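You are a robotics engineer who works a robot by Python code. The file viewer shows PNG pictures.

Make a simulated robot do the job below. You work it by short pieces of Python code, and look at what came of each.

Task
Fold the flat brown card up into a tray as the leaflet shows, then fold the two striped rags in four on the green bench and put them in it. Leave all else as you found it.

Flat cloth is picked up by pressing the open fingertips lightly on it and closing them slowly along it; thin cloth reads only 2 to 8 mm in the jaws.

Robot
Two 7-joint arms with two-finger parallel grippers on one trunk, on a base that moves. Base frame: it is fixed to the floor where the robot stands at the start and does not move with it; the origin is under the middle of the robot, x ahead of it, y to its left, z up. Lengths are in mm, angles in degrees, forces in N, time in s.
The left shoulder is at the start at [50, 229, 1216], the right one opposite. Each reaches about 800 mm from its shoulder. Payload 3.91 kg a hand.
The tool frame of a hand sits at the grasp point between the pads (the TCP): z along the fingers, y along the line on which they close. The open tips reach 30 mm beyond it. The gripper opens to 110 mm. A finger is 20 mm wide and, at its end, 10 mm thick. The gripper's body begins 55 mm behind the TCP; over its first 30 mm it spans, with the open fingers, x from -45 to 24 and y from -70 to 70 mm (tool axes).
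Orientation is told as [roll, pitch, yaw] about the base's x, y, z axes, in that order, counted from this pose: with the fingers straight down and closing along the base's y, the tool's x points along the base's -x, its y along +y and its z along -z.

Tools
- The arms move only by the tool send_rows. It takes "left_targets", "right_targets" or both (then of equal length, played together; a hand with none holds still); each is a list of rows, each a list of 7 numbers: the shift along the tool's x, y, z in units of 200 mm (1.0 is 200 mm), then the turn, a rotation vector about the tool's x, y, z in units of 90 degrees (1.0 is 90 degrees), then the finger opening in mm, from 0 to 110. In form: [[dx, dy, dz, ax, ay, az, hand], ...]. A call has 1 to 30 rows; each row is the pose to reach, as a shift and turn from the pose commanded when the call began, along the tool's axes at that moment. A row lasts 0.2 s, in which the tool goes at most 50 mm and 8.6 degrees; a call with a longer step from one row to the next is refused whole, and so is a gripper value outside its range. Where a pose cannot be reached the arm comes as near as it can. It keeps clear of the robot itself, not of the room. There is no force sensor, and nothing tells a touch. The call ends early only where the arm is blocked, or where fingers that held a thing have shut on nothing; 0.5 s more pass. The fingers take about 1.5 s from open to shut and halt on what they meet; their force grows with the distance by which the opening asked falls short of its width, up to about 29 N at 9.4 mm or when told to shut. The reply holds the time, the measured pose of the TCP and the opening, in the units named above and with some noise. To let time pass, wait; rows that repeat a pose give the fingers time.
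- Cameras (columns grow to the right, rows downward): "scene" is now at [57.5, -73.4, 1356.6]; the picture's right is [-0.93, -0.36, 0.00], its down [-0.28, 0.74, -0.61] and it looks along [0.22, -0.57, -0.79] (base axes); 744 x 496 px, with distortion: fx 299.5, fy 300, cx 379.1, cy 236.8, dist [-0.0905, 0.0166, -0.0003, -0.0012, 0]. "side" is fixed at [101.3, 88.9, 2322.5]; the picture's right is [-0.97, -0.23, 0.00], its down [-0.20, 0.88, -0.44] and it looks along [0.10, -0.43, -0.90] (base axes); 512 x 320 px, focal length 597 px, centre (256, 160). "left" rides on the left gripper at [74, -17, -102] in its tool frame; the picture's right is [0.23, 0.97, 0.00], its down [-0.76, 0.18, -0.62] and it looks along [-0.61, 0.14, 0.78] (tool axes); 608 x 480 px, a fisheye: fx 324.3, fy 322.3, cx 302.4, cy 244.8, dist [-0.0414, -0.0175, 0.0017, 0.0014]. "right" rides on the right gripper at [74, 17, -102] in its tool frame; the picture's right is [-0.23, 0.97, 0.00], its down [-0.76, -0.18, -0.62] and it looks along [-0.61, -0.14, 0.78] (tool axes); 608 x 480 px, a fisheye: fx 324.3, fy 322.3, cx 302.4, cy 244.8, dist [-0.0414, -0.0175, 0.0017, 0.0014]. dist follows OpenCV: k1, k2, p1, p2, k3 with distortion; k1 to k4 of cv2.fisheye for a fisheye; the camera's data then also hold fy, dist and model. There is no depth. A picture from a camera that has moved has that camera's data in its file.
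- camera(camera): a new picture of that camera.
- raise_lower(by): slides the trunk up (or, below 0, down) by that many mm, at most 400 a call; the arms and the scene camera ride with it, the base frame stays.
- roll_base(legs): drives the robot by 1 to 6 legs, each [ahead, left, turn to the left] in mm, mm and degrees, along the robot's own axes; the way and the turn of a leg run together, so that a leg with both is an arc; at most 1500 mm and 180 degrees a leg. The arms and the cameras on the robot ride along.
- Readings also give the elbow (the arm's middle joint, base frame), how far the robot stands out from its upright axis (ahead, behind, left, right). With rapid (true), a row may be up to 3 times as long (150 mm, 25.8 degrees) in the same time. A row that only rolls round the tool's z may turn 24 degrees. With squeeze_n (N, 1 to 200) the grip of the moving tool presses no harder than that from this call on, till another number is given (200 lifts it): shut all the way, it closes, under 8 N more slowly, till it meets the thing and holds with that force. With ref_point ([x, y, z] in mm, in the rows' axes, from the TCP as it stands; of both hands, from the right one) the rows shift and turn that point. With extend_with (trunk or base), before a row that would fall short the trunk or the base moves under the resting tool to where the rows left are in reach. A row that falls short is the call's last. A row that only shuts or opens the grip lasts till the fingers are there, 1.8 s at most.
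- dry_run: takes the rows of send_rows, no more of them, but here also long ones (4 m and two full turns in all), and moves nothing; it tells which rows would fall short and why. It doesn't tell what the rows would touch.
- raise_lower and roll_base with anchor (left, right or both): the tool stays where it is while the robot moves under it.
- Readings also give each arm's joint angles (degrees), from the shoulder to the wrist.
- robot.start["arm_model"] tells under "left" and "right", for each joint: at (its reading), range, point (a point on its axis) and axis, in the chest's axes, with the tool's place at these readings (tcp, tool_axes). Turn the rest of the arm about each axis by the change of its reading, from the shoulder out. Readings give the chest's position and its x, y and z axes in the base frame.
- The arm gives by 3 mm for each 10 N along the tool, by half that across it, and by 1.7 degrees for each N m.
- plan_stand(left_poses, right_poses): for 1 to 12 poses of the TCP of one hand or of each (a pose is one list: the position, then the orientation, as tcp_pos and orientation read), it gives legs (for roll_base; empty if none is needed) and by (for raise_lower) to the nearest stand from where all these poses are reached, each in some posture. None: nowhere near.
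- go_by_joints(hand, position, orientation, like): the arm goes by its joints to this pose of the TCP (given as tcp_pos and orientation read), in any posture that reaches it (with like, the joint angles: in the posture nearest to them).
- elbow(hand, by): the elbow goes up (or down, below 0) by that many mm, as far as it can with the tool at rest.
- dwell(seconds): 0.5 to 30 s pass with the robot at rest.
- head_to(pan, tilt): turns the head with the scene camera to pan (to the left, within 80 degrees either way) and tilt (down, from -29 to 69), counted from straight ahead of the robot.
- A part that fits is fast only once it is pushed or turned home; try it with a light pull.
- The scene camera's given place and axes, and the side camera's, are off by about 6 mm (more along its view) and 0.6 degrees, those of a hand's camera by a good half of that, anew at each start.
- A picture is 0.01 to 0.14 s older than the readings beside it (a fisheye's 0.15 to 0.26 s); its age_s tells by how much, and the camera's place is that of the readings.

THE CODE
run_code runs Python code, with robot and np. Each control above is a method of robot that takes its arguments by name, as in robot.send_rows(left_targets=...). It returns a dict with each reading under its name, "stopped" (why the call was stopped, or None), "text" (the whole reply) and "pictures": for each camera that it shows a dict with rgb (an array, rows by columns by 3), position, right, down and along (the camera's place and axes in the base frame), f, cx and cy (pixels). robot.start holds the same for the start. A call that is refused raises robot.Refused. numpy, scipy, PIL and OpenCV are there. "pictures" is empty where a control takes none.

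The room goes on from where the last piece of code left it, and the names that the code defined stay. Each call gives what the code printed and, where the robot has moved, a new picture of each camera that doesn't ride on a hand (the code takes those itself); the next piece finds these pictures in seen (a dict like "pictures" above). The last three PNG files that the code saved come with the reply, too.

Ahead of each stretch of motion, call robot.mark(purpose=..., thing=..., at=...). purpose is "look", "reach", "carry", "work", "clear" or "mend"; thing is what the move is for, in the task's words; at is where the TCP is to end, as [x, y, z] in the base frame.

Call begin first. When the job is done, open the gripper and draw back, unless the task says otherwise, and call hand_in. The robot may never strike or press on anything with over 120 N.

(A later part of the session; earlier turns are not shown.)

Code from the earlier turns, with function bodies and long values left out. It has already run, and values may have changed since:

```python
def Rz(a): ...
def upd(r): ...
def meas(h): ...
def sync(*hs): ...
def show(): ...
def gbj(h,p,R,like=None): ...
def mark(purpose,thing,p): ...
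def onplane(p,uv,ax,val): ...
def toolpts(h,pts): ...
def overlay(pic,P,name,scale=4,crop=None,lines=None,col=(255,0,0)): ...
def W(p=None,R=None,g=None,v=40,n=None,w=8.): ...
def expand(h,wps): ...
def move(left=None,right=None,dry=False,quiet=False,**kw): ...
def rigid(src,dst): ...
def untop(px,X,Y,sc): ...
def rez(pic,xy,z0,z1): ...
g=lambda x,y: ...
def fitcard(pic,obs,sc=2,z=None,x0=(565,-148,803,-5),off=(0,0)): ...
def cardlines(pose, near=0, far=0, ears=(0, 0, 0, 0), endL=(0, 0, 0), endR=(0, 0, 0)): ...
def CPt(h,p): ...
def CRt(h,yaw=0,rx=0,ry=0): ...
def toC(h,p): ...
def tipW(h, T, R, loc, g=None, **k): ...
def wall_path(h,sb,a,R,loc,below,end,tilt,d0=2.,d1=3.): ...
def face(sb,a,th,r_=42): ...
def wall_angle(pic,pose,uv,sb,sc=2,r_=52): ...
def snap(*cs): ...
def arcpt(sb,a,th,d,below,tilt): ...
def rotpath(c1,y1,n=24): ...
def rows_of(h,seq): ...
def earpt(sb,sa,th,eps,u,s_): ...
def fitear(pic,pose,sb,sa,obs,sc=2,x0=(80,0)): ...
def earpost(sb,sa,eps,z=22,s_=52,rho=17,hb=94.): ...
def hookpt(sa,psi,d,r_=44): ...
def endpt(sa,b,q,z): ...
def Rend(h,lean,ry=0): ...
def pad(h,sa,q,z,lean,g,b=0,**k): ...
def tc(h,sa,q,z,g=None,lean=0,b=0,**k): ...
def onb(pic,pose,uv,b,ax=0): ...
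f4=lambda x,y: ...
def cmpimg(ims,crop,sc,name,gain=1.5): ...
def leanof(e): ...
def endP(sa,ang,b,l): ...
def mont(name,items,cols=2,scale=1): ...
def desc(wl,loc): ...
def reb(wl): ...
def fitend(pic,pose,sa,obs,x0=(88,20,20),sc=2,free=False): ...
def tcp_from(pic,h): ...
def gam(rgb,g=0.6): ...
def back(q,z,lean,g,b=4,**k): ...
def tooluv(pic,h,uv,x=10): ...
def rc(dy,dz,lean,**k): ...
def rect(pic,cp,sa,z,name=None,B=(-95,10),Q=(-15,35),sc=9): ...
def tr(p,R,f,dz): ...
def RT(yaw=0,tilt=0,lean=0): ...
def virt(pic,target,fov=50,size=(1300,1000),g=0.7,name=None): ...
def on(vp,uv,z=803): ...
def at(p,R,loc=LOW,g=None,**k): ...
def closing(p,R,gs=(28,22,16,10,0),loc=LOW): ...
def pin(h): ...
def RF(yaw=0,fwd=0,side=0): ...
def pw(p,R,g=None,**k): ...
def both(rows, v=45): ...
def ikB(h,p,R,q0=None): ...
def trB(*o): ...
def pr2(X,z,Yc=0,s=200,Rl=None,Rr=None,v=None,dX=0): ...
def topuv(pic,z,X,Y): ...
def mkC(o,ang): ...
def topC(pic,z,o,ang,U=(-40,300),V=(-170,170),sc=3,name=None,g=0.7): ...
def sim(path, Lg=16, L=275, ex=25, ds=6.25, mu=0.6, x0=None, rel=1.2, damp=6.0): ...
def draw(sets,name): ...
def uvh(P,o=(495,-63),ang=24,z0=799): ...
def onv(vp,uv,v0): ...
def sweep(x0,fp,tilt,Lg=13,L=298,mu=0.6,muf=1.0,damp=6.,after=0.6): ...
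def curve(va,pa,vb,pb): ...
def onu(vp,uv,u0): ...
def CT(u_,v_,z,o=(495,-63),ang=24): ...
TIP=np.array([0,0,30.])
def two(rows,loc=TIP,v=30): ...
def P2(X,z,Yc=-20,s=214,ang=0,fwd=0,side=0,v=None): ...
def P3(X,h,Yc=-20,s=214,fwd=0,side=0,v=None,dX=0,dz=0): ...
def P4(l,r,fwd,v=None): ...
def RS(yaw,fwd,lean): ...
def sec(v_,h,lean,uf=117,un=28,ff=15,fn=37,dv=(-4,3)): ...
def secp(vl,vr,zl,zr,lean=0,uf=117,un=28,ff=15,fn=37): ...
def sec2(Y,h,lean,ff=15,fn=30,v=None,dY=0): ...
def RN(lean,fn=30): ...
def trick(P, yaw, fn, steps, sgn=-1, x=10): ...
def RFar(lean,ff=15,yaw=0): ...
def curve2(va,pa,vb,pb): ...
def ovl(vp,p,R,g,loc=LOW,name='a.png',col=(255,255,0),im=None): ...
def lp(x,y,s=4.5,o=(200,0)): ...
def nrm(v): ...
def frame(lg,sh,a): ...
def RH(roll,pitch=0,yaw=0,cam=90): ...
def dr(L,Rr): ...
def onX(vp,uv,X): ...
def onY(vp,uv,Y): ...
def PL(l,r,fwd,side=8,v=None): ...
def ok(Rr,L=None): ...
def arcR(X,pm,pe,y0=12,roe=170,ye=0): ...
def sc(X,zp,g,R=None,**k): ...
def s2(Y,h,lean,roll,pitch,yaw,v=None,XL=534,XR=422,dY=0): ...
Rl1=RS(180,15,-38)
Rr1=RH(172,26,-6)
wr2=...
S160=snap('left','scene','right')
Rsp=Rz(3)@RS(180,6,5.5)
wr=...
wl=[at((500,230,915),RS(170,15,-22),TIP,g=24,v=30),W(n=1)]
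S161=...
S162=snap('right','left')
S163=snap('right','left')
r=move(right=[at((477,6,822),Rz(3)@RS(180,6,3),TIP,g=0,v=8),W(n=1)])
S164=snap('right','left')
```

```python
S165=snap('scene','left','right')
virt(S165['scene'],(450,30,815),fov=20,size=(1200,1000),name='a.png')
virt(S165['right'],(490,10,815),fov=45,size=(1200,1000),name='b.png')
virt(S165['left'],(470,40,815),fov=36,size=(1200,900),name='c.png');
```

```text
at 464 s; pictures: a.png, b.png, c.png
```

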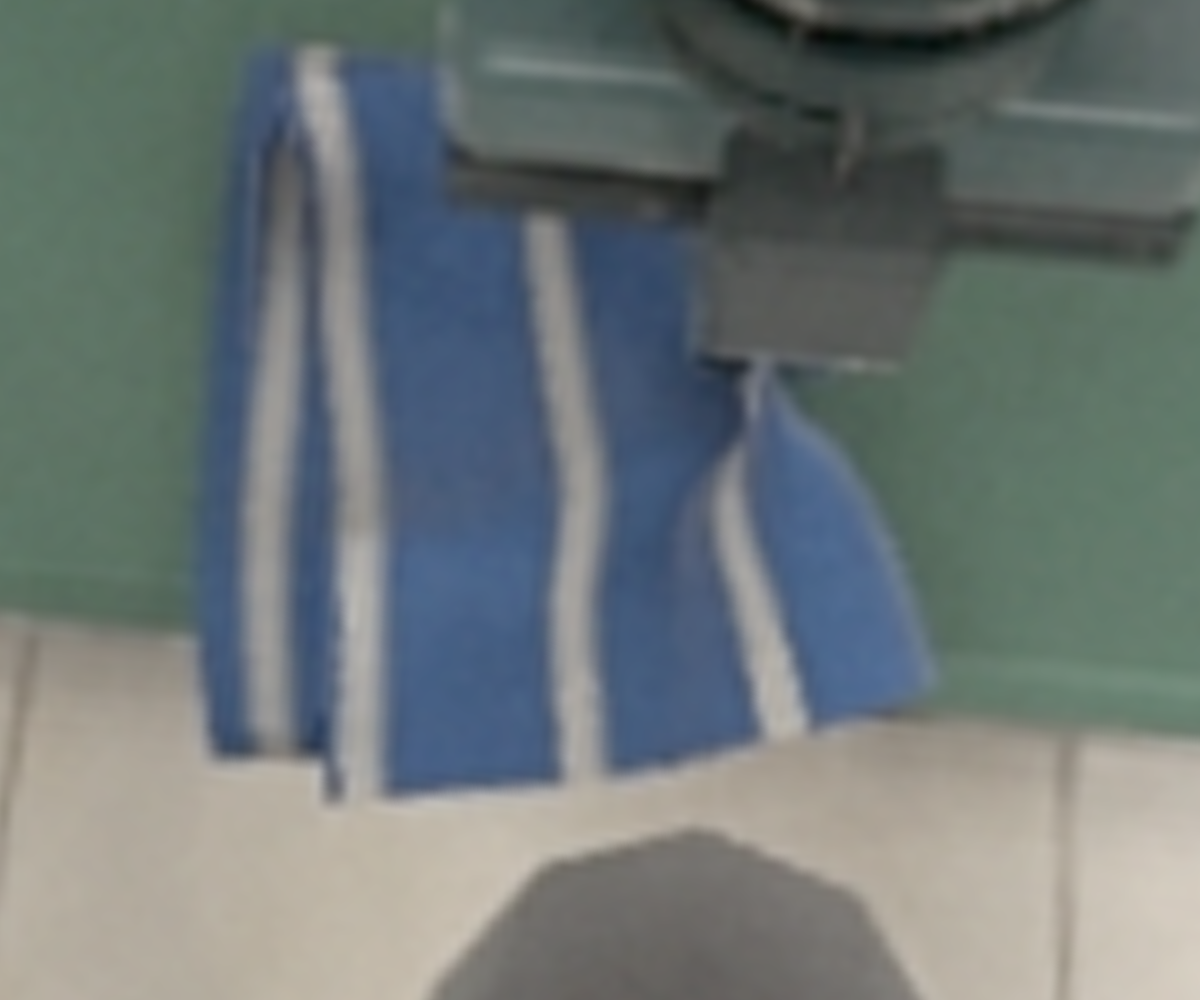

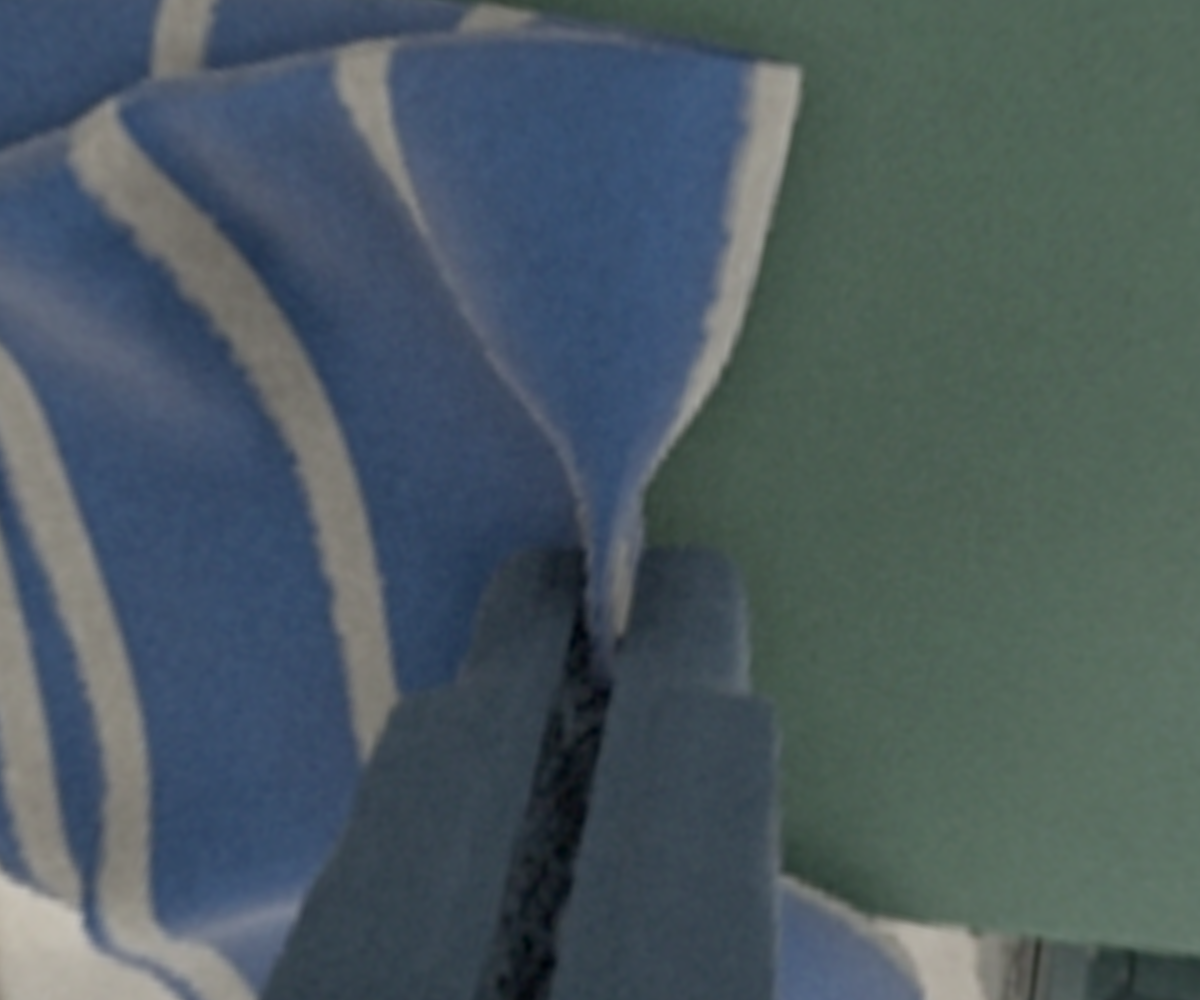

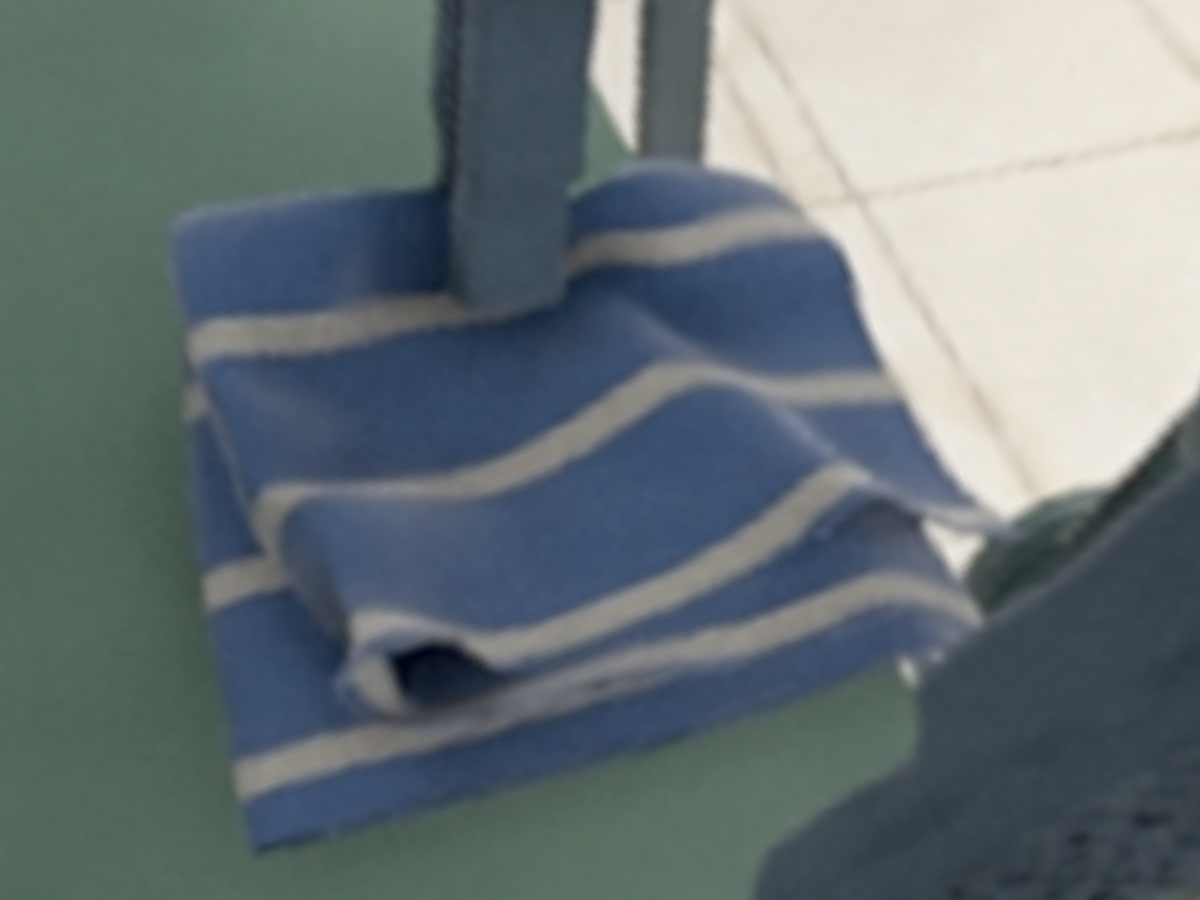

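```python
a=topC(S161['scene'],806,(0,0),0,U=(380,580),V=(-50,140),sc=4.5)
b=topC(S165['scene'],806,(0,0),0,U=(380,580),V=(-50,140),sc=4.5)
mont('a.png',[a,b],2)
a=topC(S162['left'],809,(0,0),0,U=(380,580),V=(-50,140),sc=4.5)
b=topC(S163['left'],809,(0,0),0,U=(380,580),V=(-50,140),sc=4.5)
mont('b.png',[a,b],2)
a=topC(S162['right'],802,(0,0),0,U=(380,580),V=(-50,140),sc=4.5)
b=topC(S163['right'],802,(0,0),0,U=(380,580),V=(-50,140),sc=4.5)
mont('c.png',[a,b],2)
```

```text
at 464 s; pictures: a.png, b.png, c.png
```

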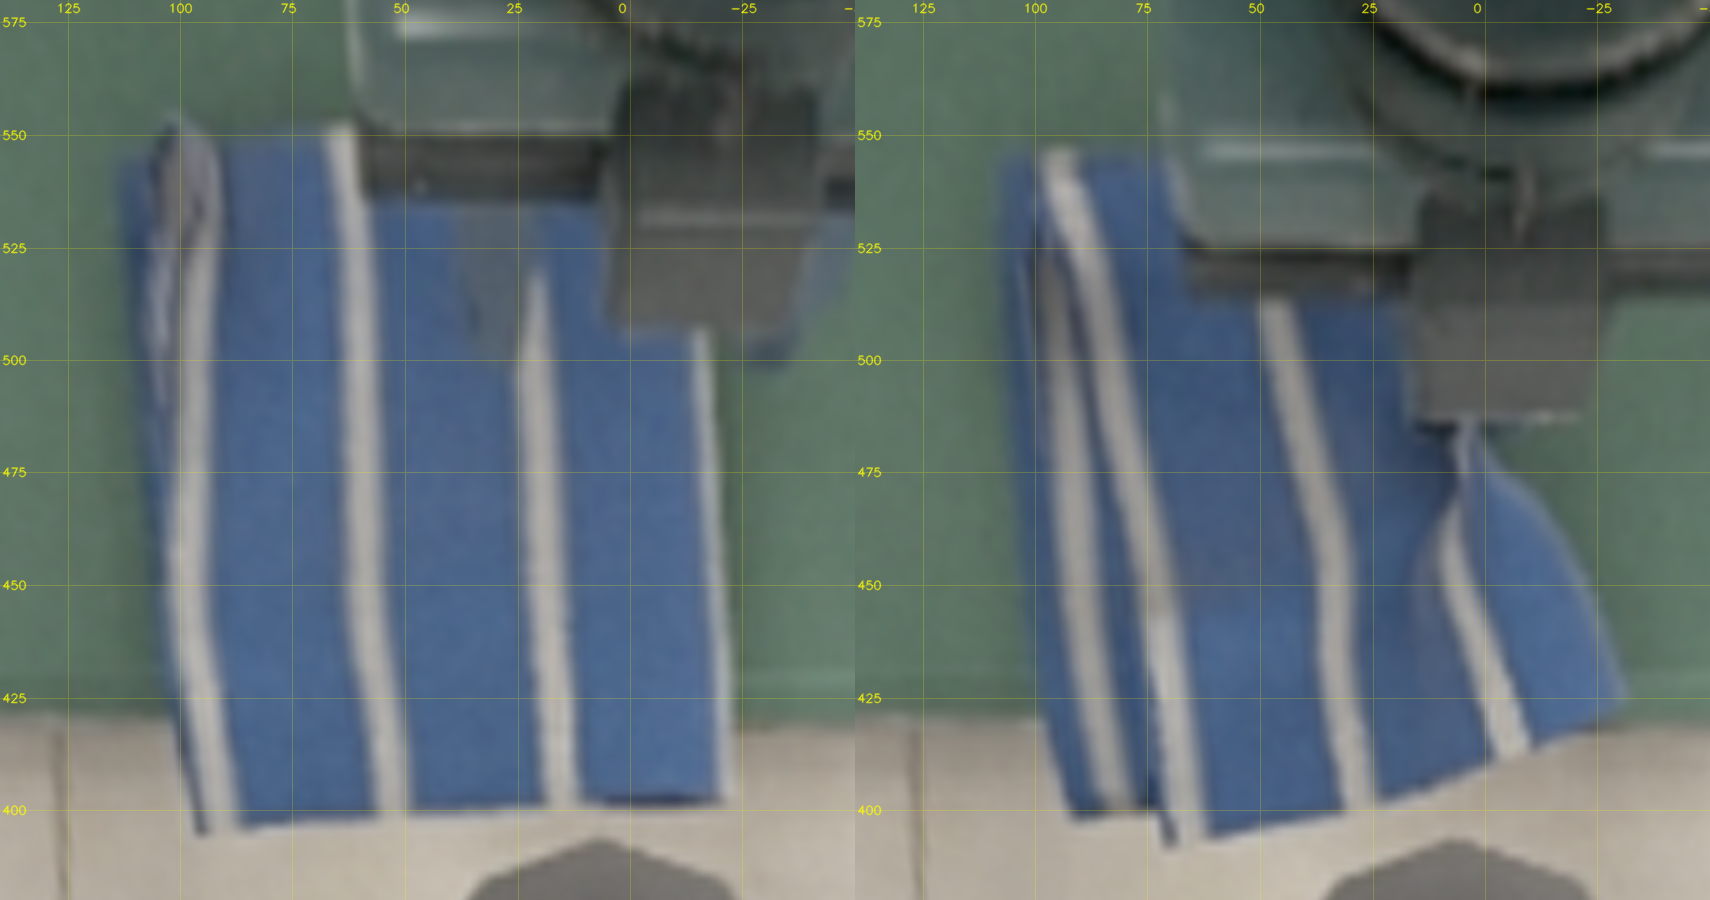

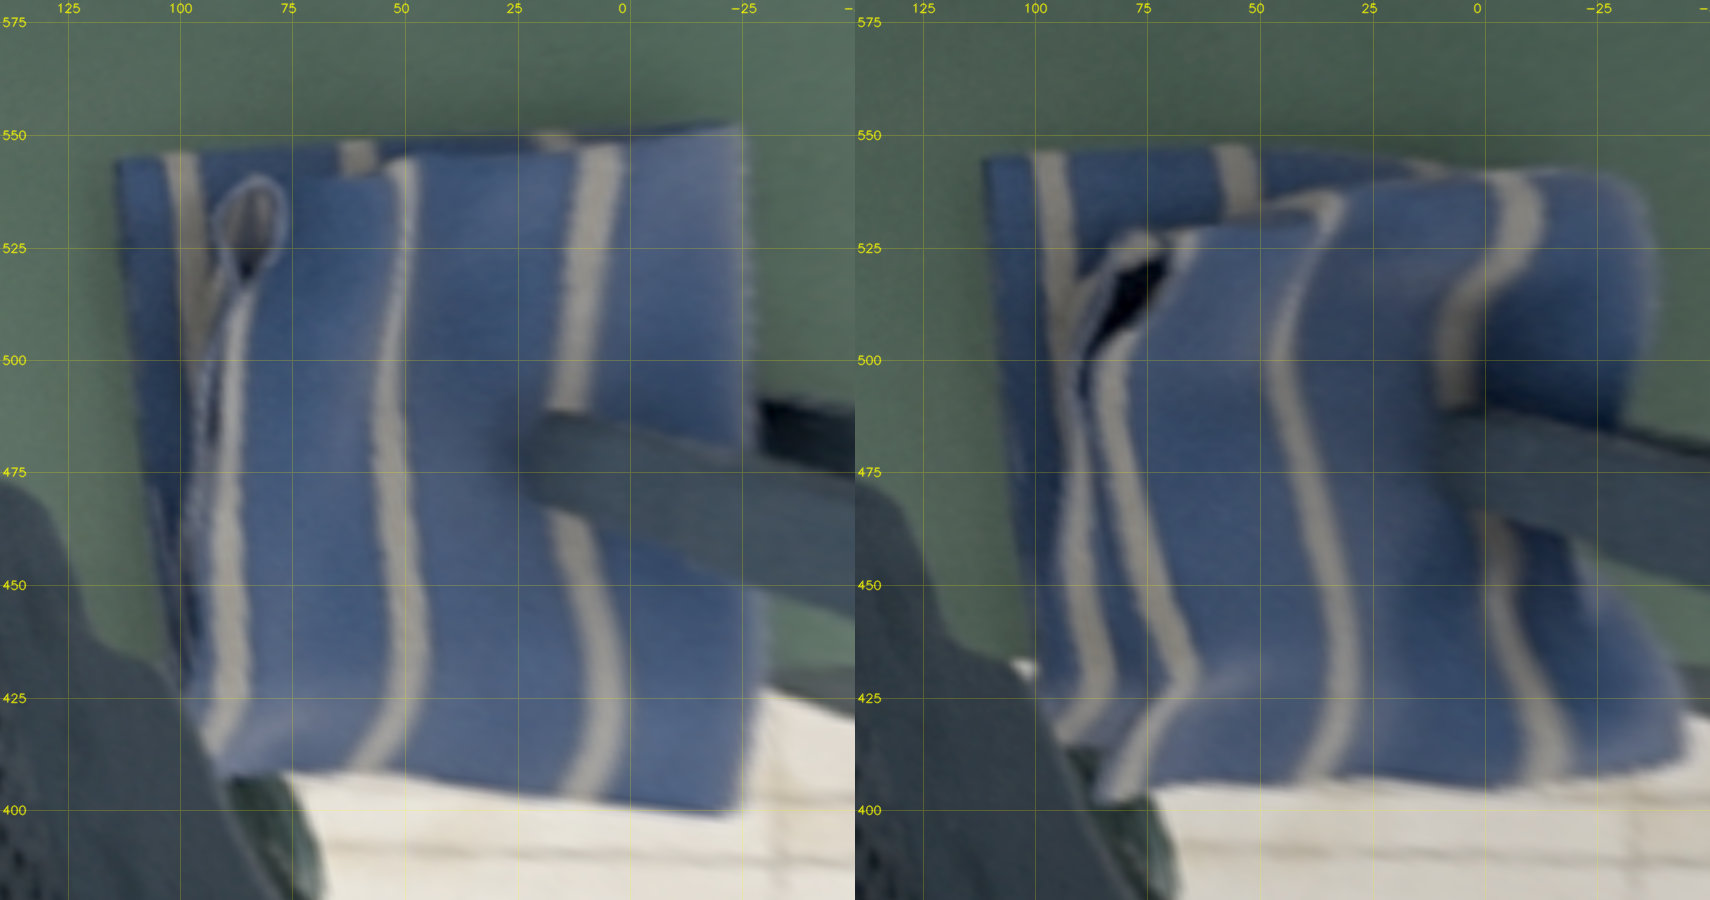

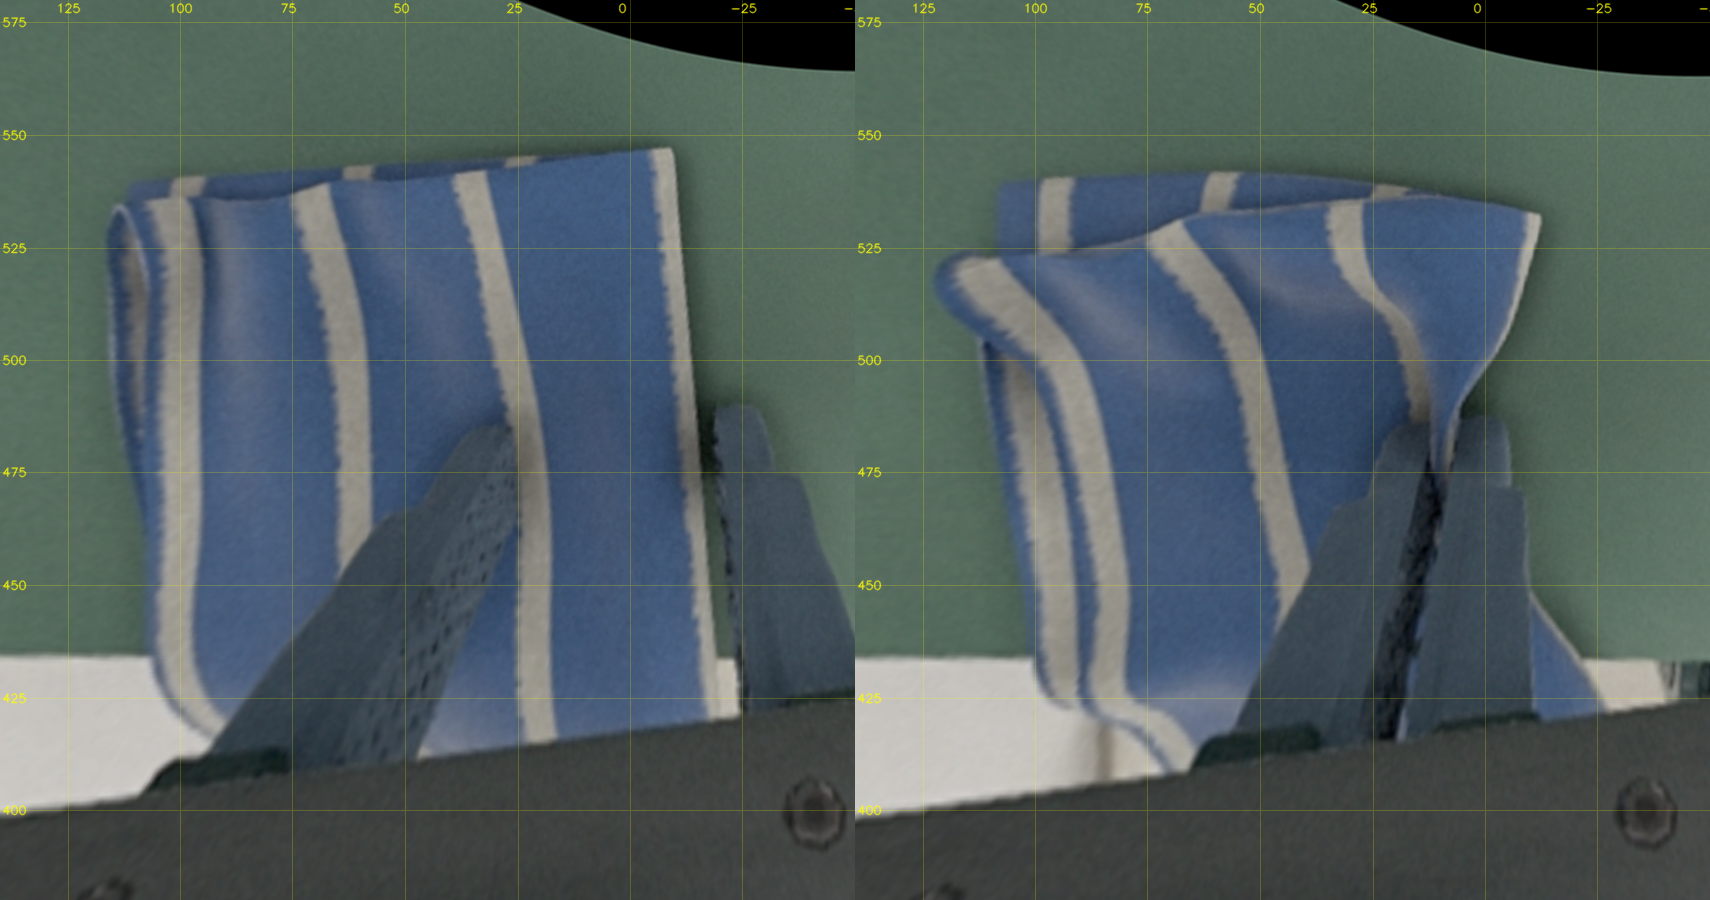

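```python
mark('carry','blue striped rag',(600,-386,1020))
r=move(right=[at((479,0,855),Rz(3)@RS(178,6,0),TIP,v=14),at((482,-18,895),RS(176,6,0),TIP,v=16),W(n=1)])
S166=snap('scene','left','right')
virt(S166['scene'],(460,0,850),fov=24,size=(1200,1000),name='a.png')
virt(S166['right'],(490,0,850),fov=70,size=(1200,1000),name='b.png')
virt(S166['left'],(475,10,845),fov=36,size=(1200,900),name='c.png');
```

```text
l B [492.3 240.3 941.6] err [ 0.1 -0.5 -0.3] rot [-0.1  0.  -0.2] ori [ 20.2  17.5 175.9] g 23.9 elb [ 231.  515. 1168.] q [  74.   70.  -89.  117.   82.  -54. -141.]
r B [479.1 -18.6 924.3] err [ 0.3 -0.6 -0.5] rot [-0.1 -0.   0.1] ori [ -0.3   6.  176.1] g 3.1 elb [ 399. -313. 1107.] q [ 71.  20. -85. 103.  66. -92. -94.]
t 465.6 stopped None chest [  63.8    0.5 1201.3]
at 466 s; pictures: scene, side, a.png, b.png, c.png
```

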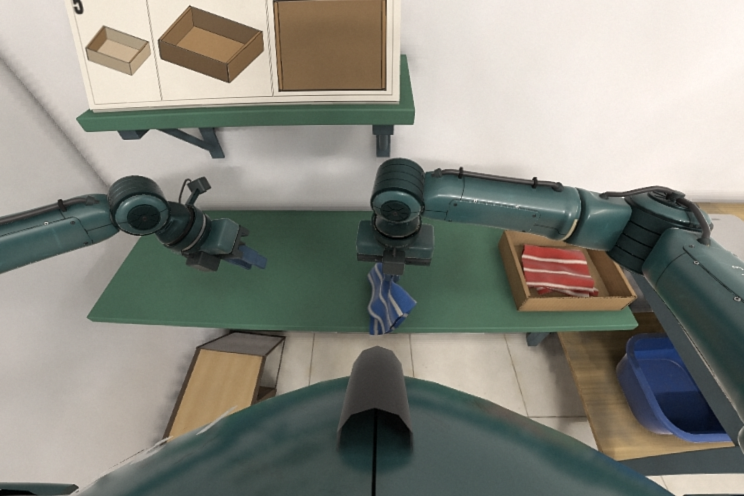

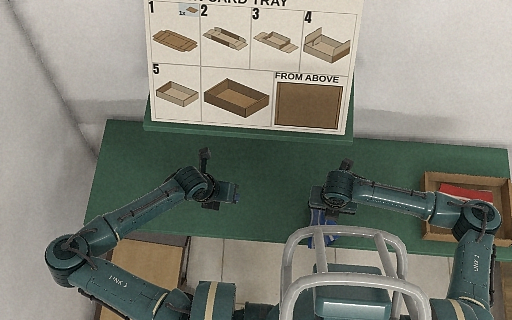

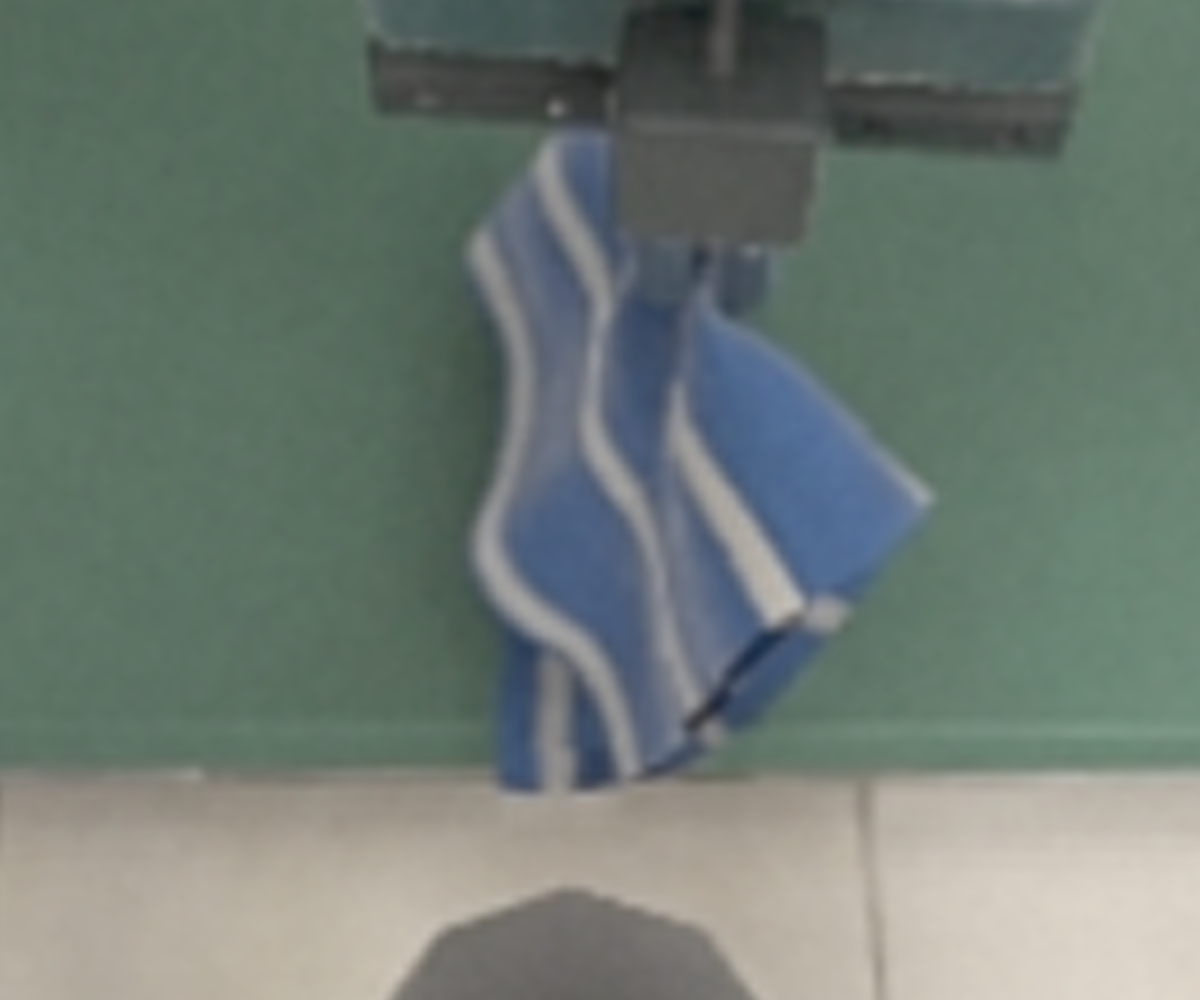

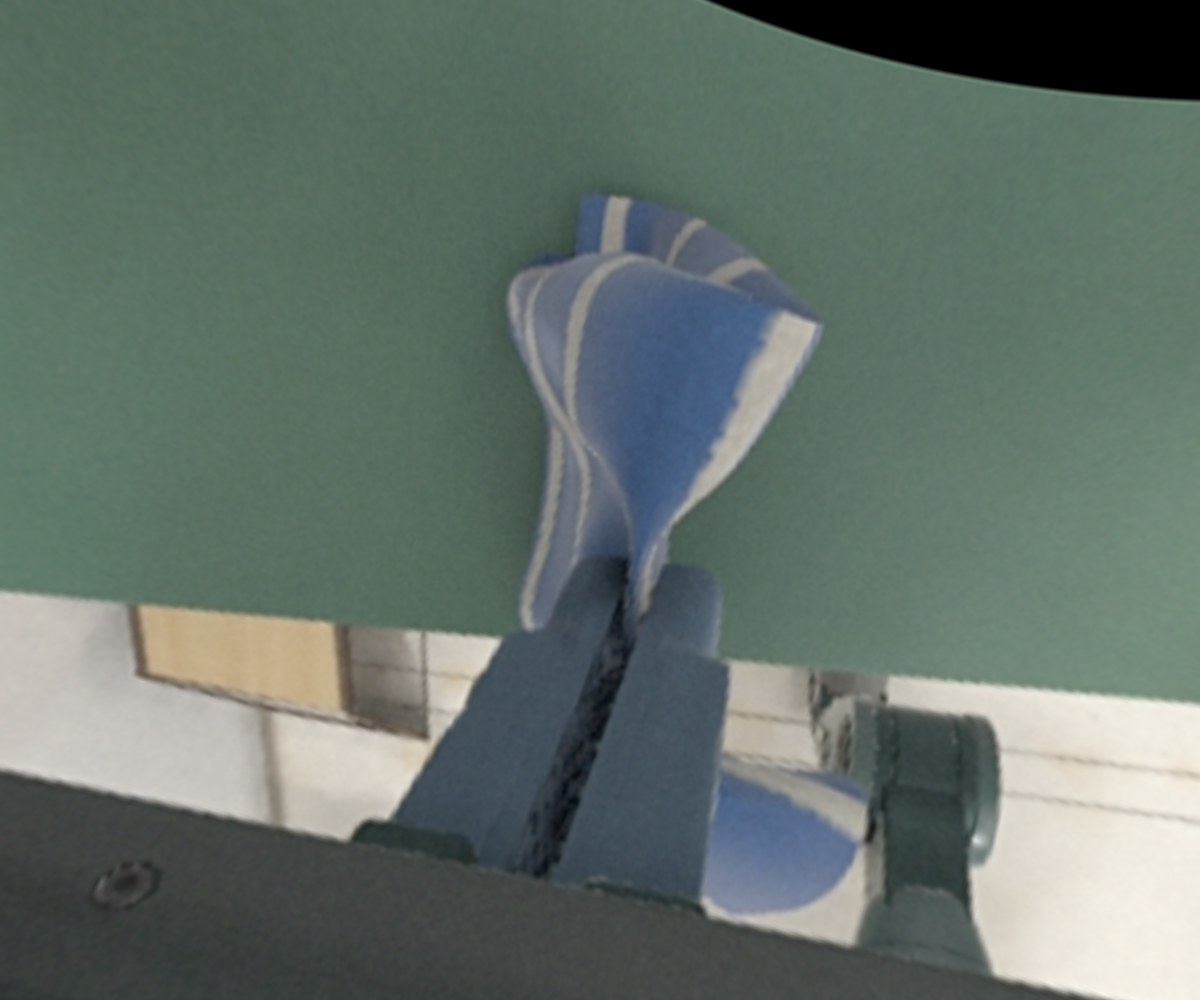

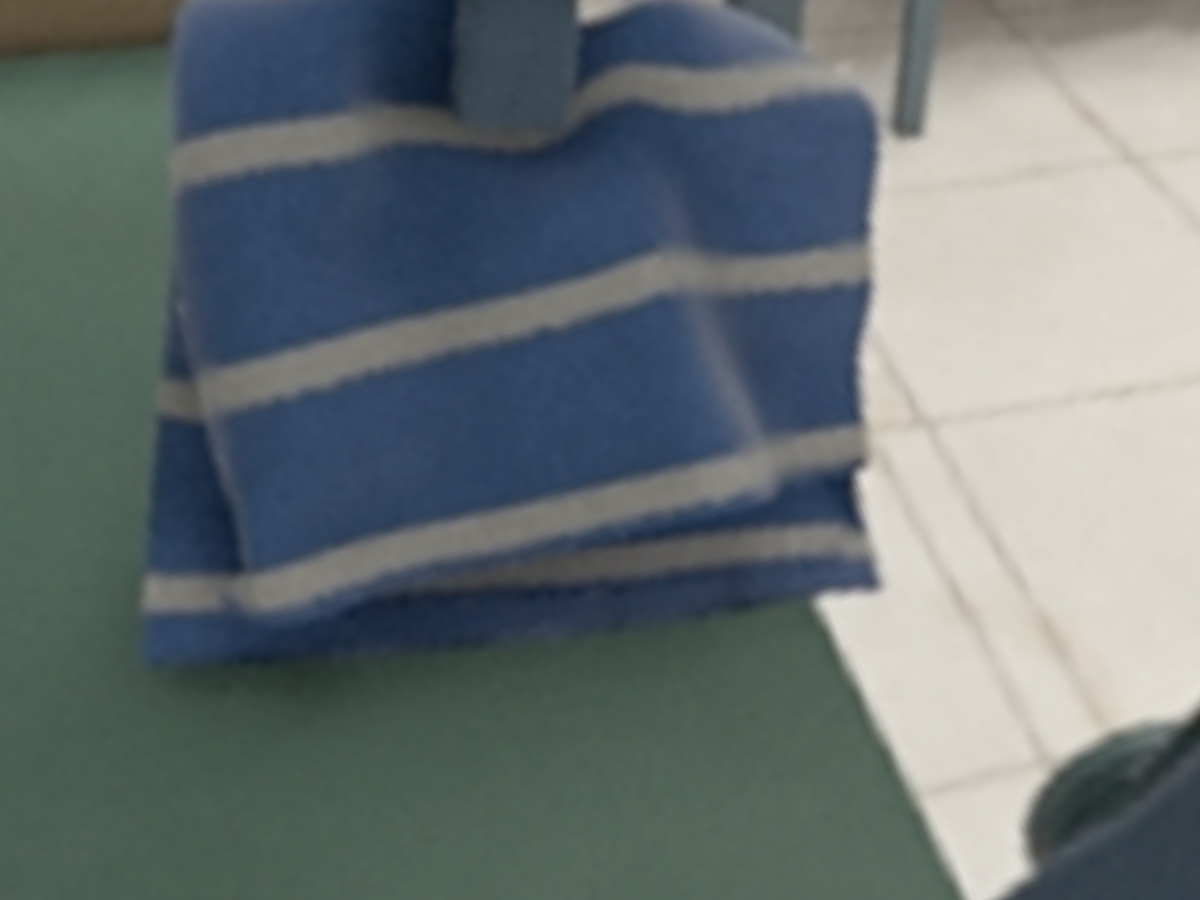

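```python
wr=[at((490,-65,935),RS(165,5,0),TIP,v=25),at((520,-150,980),RS(138,4,0),TIP,v=30),at((565,-270,1002),RS(108,3,0),TIP,v=30),at((598,-360,995),RS(94,2,0),TIP,v=25),at((602,-388,965),RS(90,2,0),TIP,v=14),W(n=2)]
r=move(right=wr,dry=True)
if 'every row' in r['text']:
    r=move(right=wr)
    S167=snap('scene','side','right')
    virt(S167['scene'],(570,-388,860),fov=26,size=(1200,1000),name='a.png')
    virt(S167['right'],(570,-388,850),fov=75,size=(1200,1000),name='b.png')
    topC(S167['side'],830,(0,0),0,U=(430,680),V=(-540,-250),sc=3.5,name='c.png')
```

```text
21 rows; every row is in reach
l B [492.3 240.4 941.6] err [ 0.1 -0.4 -0.3] rot [-0.1  0.  -0.2] ori [ 20.2  17.5 175.9] g 23.9 elb [ 231.  515. 1168.] q [  74.   70.  -90.  117.   82.  -54. -141.]
r B [ 600.6 -388.3  994.2] err [-0.4 -0.3 -0.8] rot [-0.1  0.1  0.2] ori [-1.9  0.1 90.2] g 3.1 elb [ 306. -468. 1157.] q [ 75.  55. -69.  76.  79. -94. -71.]
t 470.3 stopped None chest [  63.8    0.6 1201.6]
at 471 s; pictures: scene, side, a.png, b.png, c.png
```

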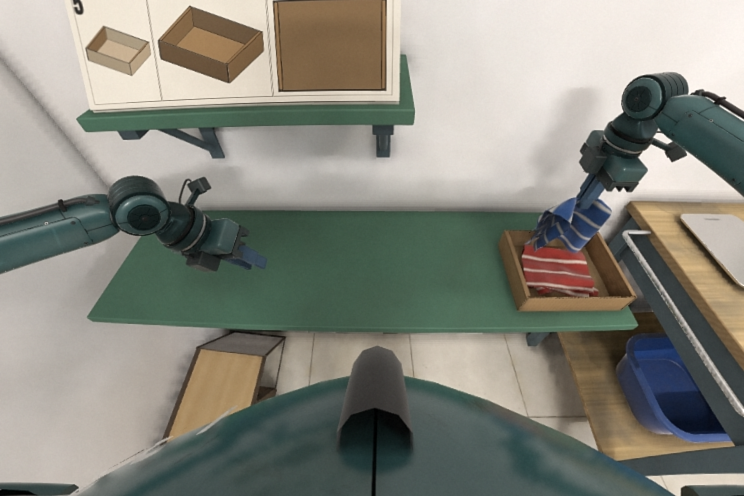

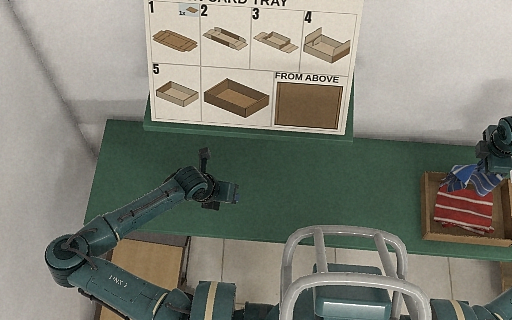

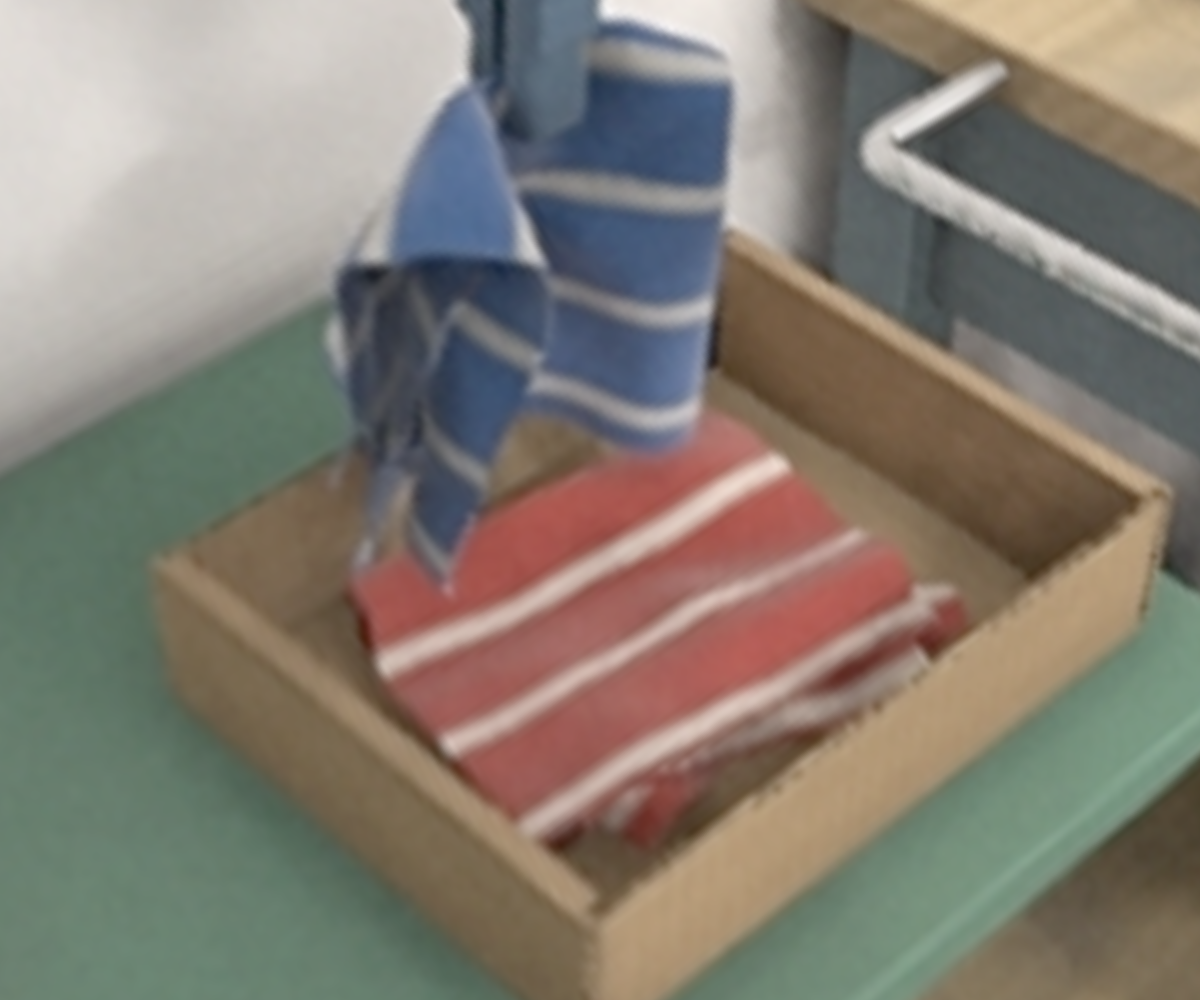

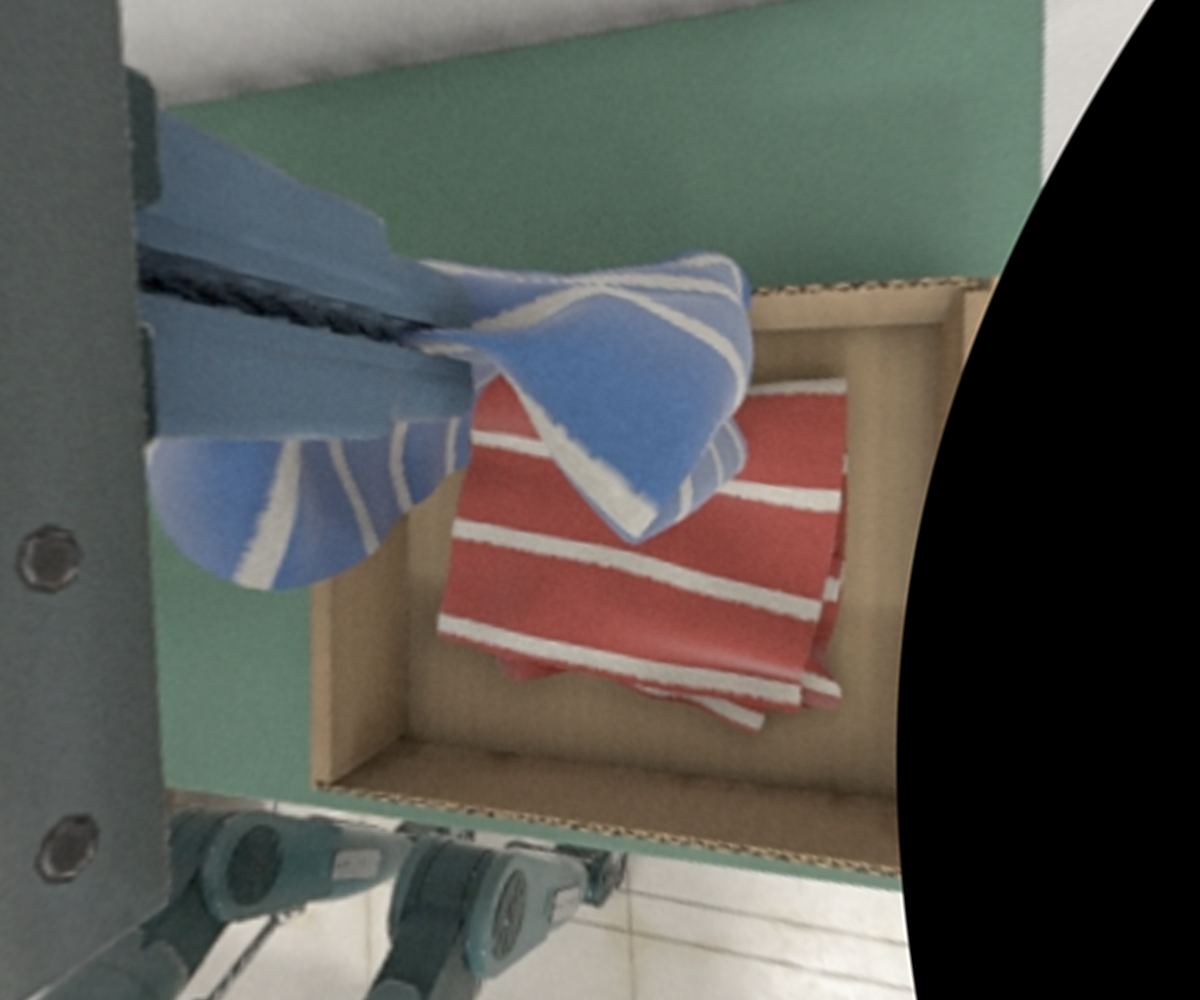

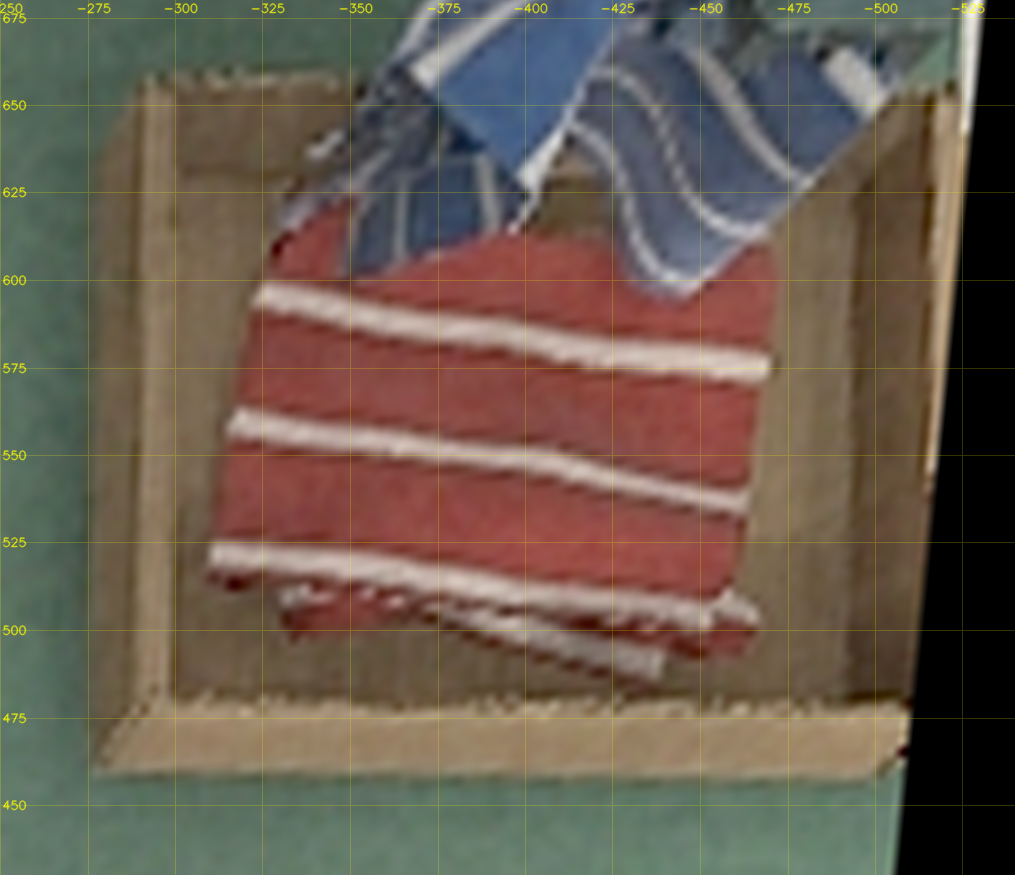

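```python
wr=[at((622,-388,985),RS(90,6,0),TIP,v=16),at((660,-388,980),RS(90,12,0),TIP,v=16),at((660,-388,945),RS(90,12,0),TIP,v=14),at((615,-388,905),RS(90,6,0),TIP,v=15),at((570,-388,875),RS(90,0,0),TIP,v=14),at((535,-388,850),RS(90,-5,0),TIP,v=12),W(n=1)]
r=move(right=wr,dry=True)
if 'every row' in r['text']:
    mark('carry','blue striped rag',(538,-388,880))
    r=move(right=wr)
    S168=snap('scene','side','right')
    virt(S168['scene'],(560,-388,835),fov=24,size=(1200,1000),name='a.png')
    virt(S168['right'],(560,-398,830),fov=85,size=(1200,1000),name='b.png')
```

```text
21 rows; every row is in reach
l B [492.3 240.3 941.6] err [ 0.1 -0.5 -0.3] rot [-0.1  0.  -0.2] ori [ 20.2  17.5 175.9] g 23.9 elb [ 231.  515. 1168.] q [  74.   70.  -90.  117.   82.  -54. -141.]
r B [ 537.9 -388.4  880. ] err [ 0.3 -0.4  0.1] rot [ 0.  -0.1  0.2] ori [ 4.9  0.  90.2] g 3.1 elb [ 274. -483. 1122.] q [ 61.  59. -72.  82.  78. -85. -68.]
t 476.6 stopped None chest [  63.8    0.5 1201.5]
at 477 s; pictures: scene, side, a.png, b.png
```

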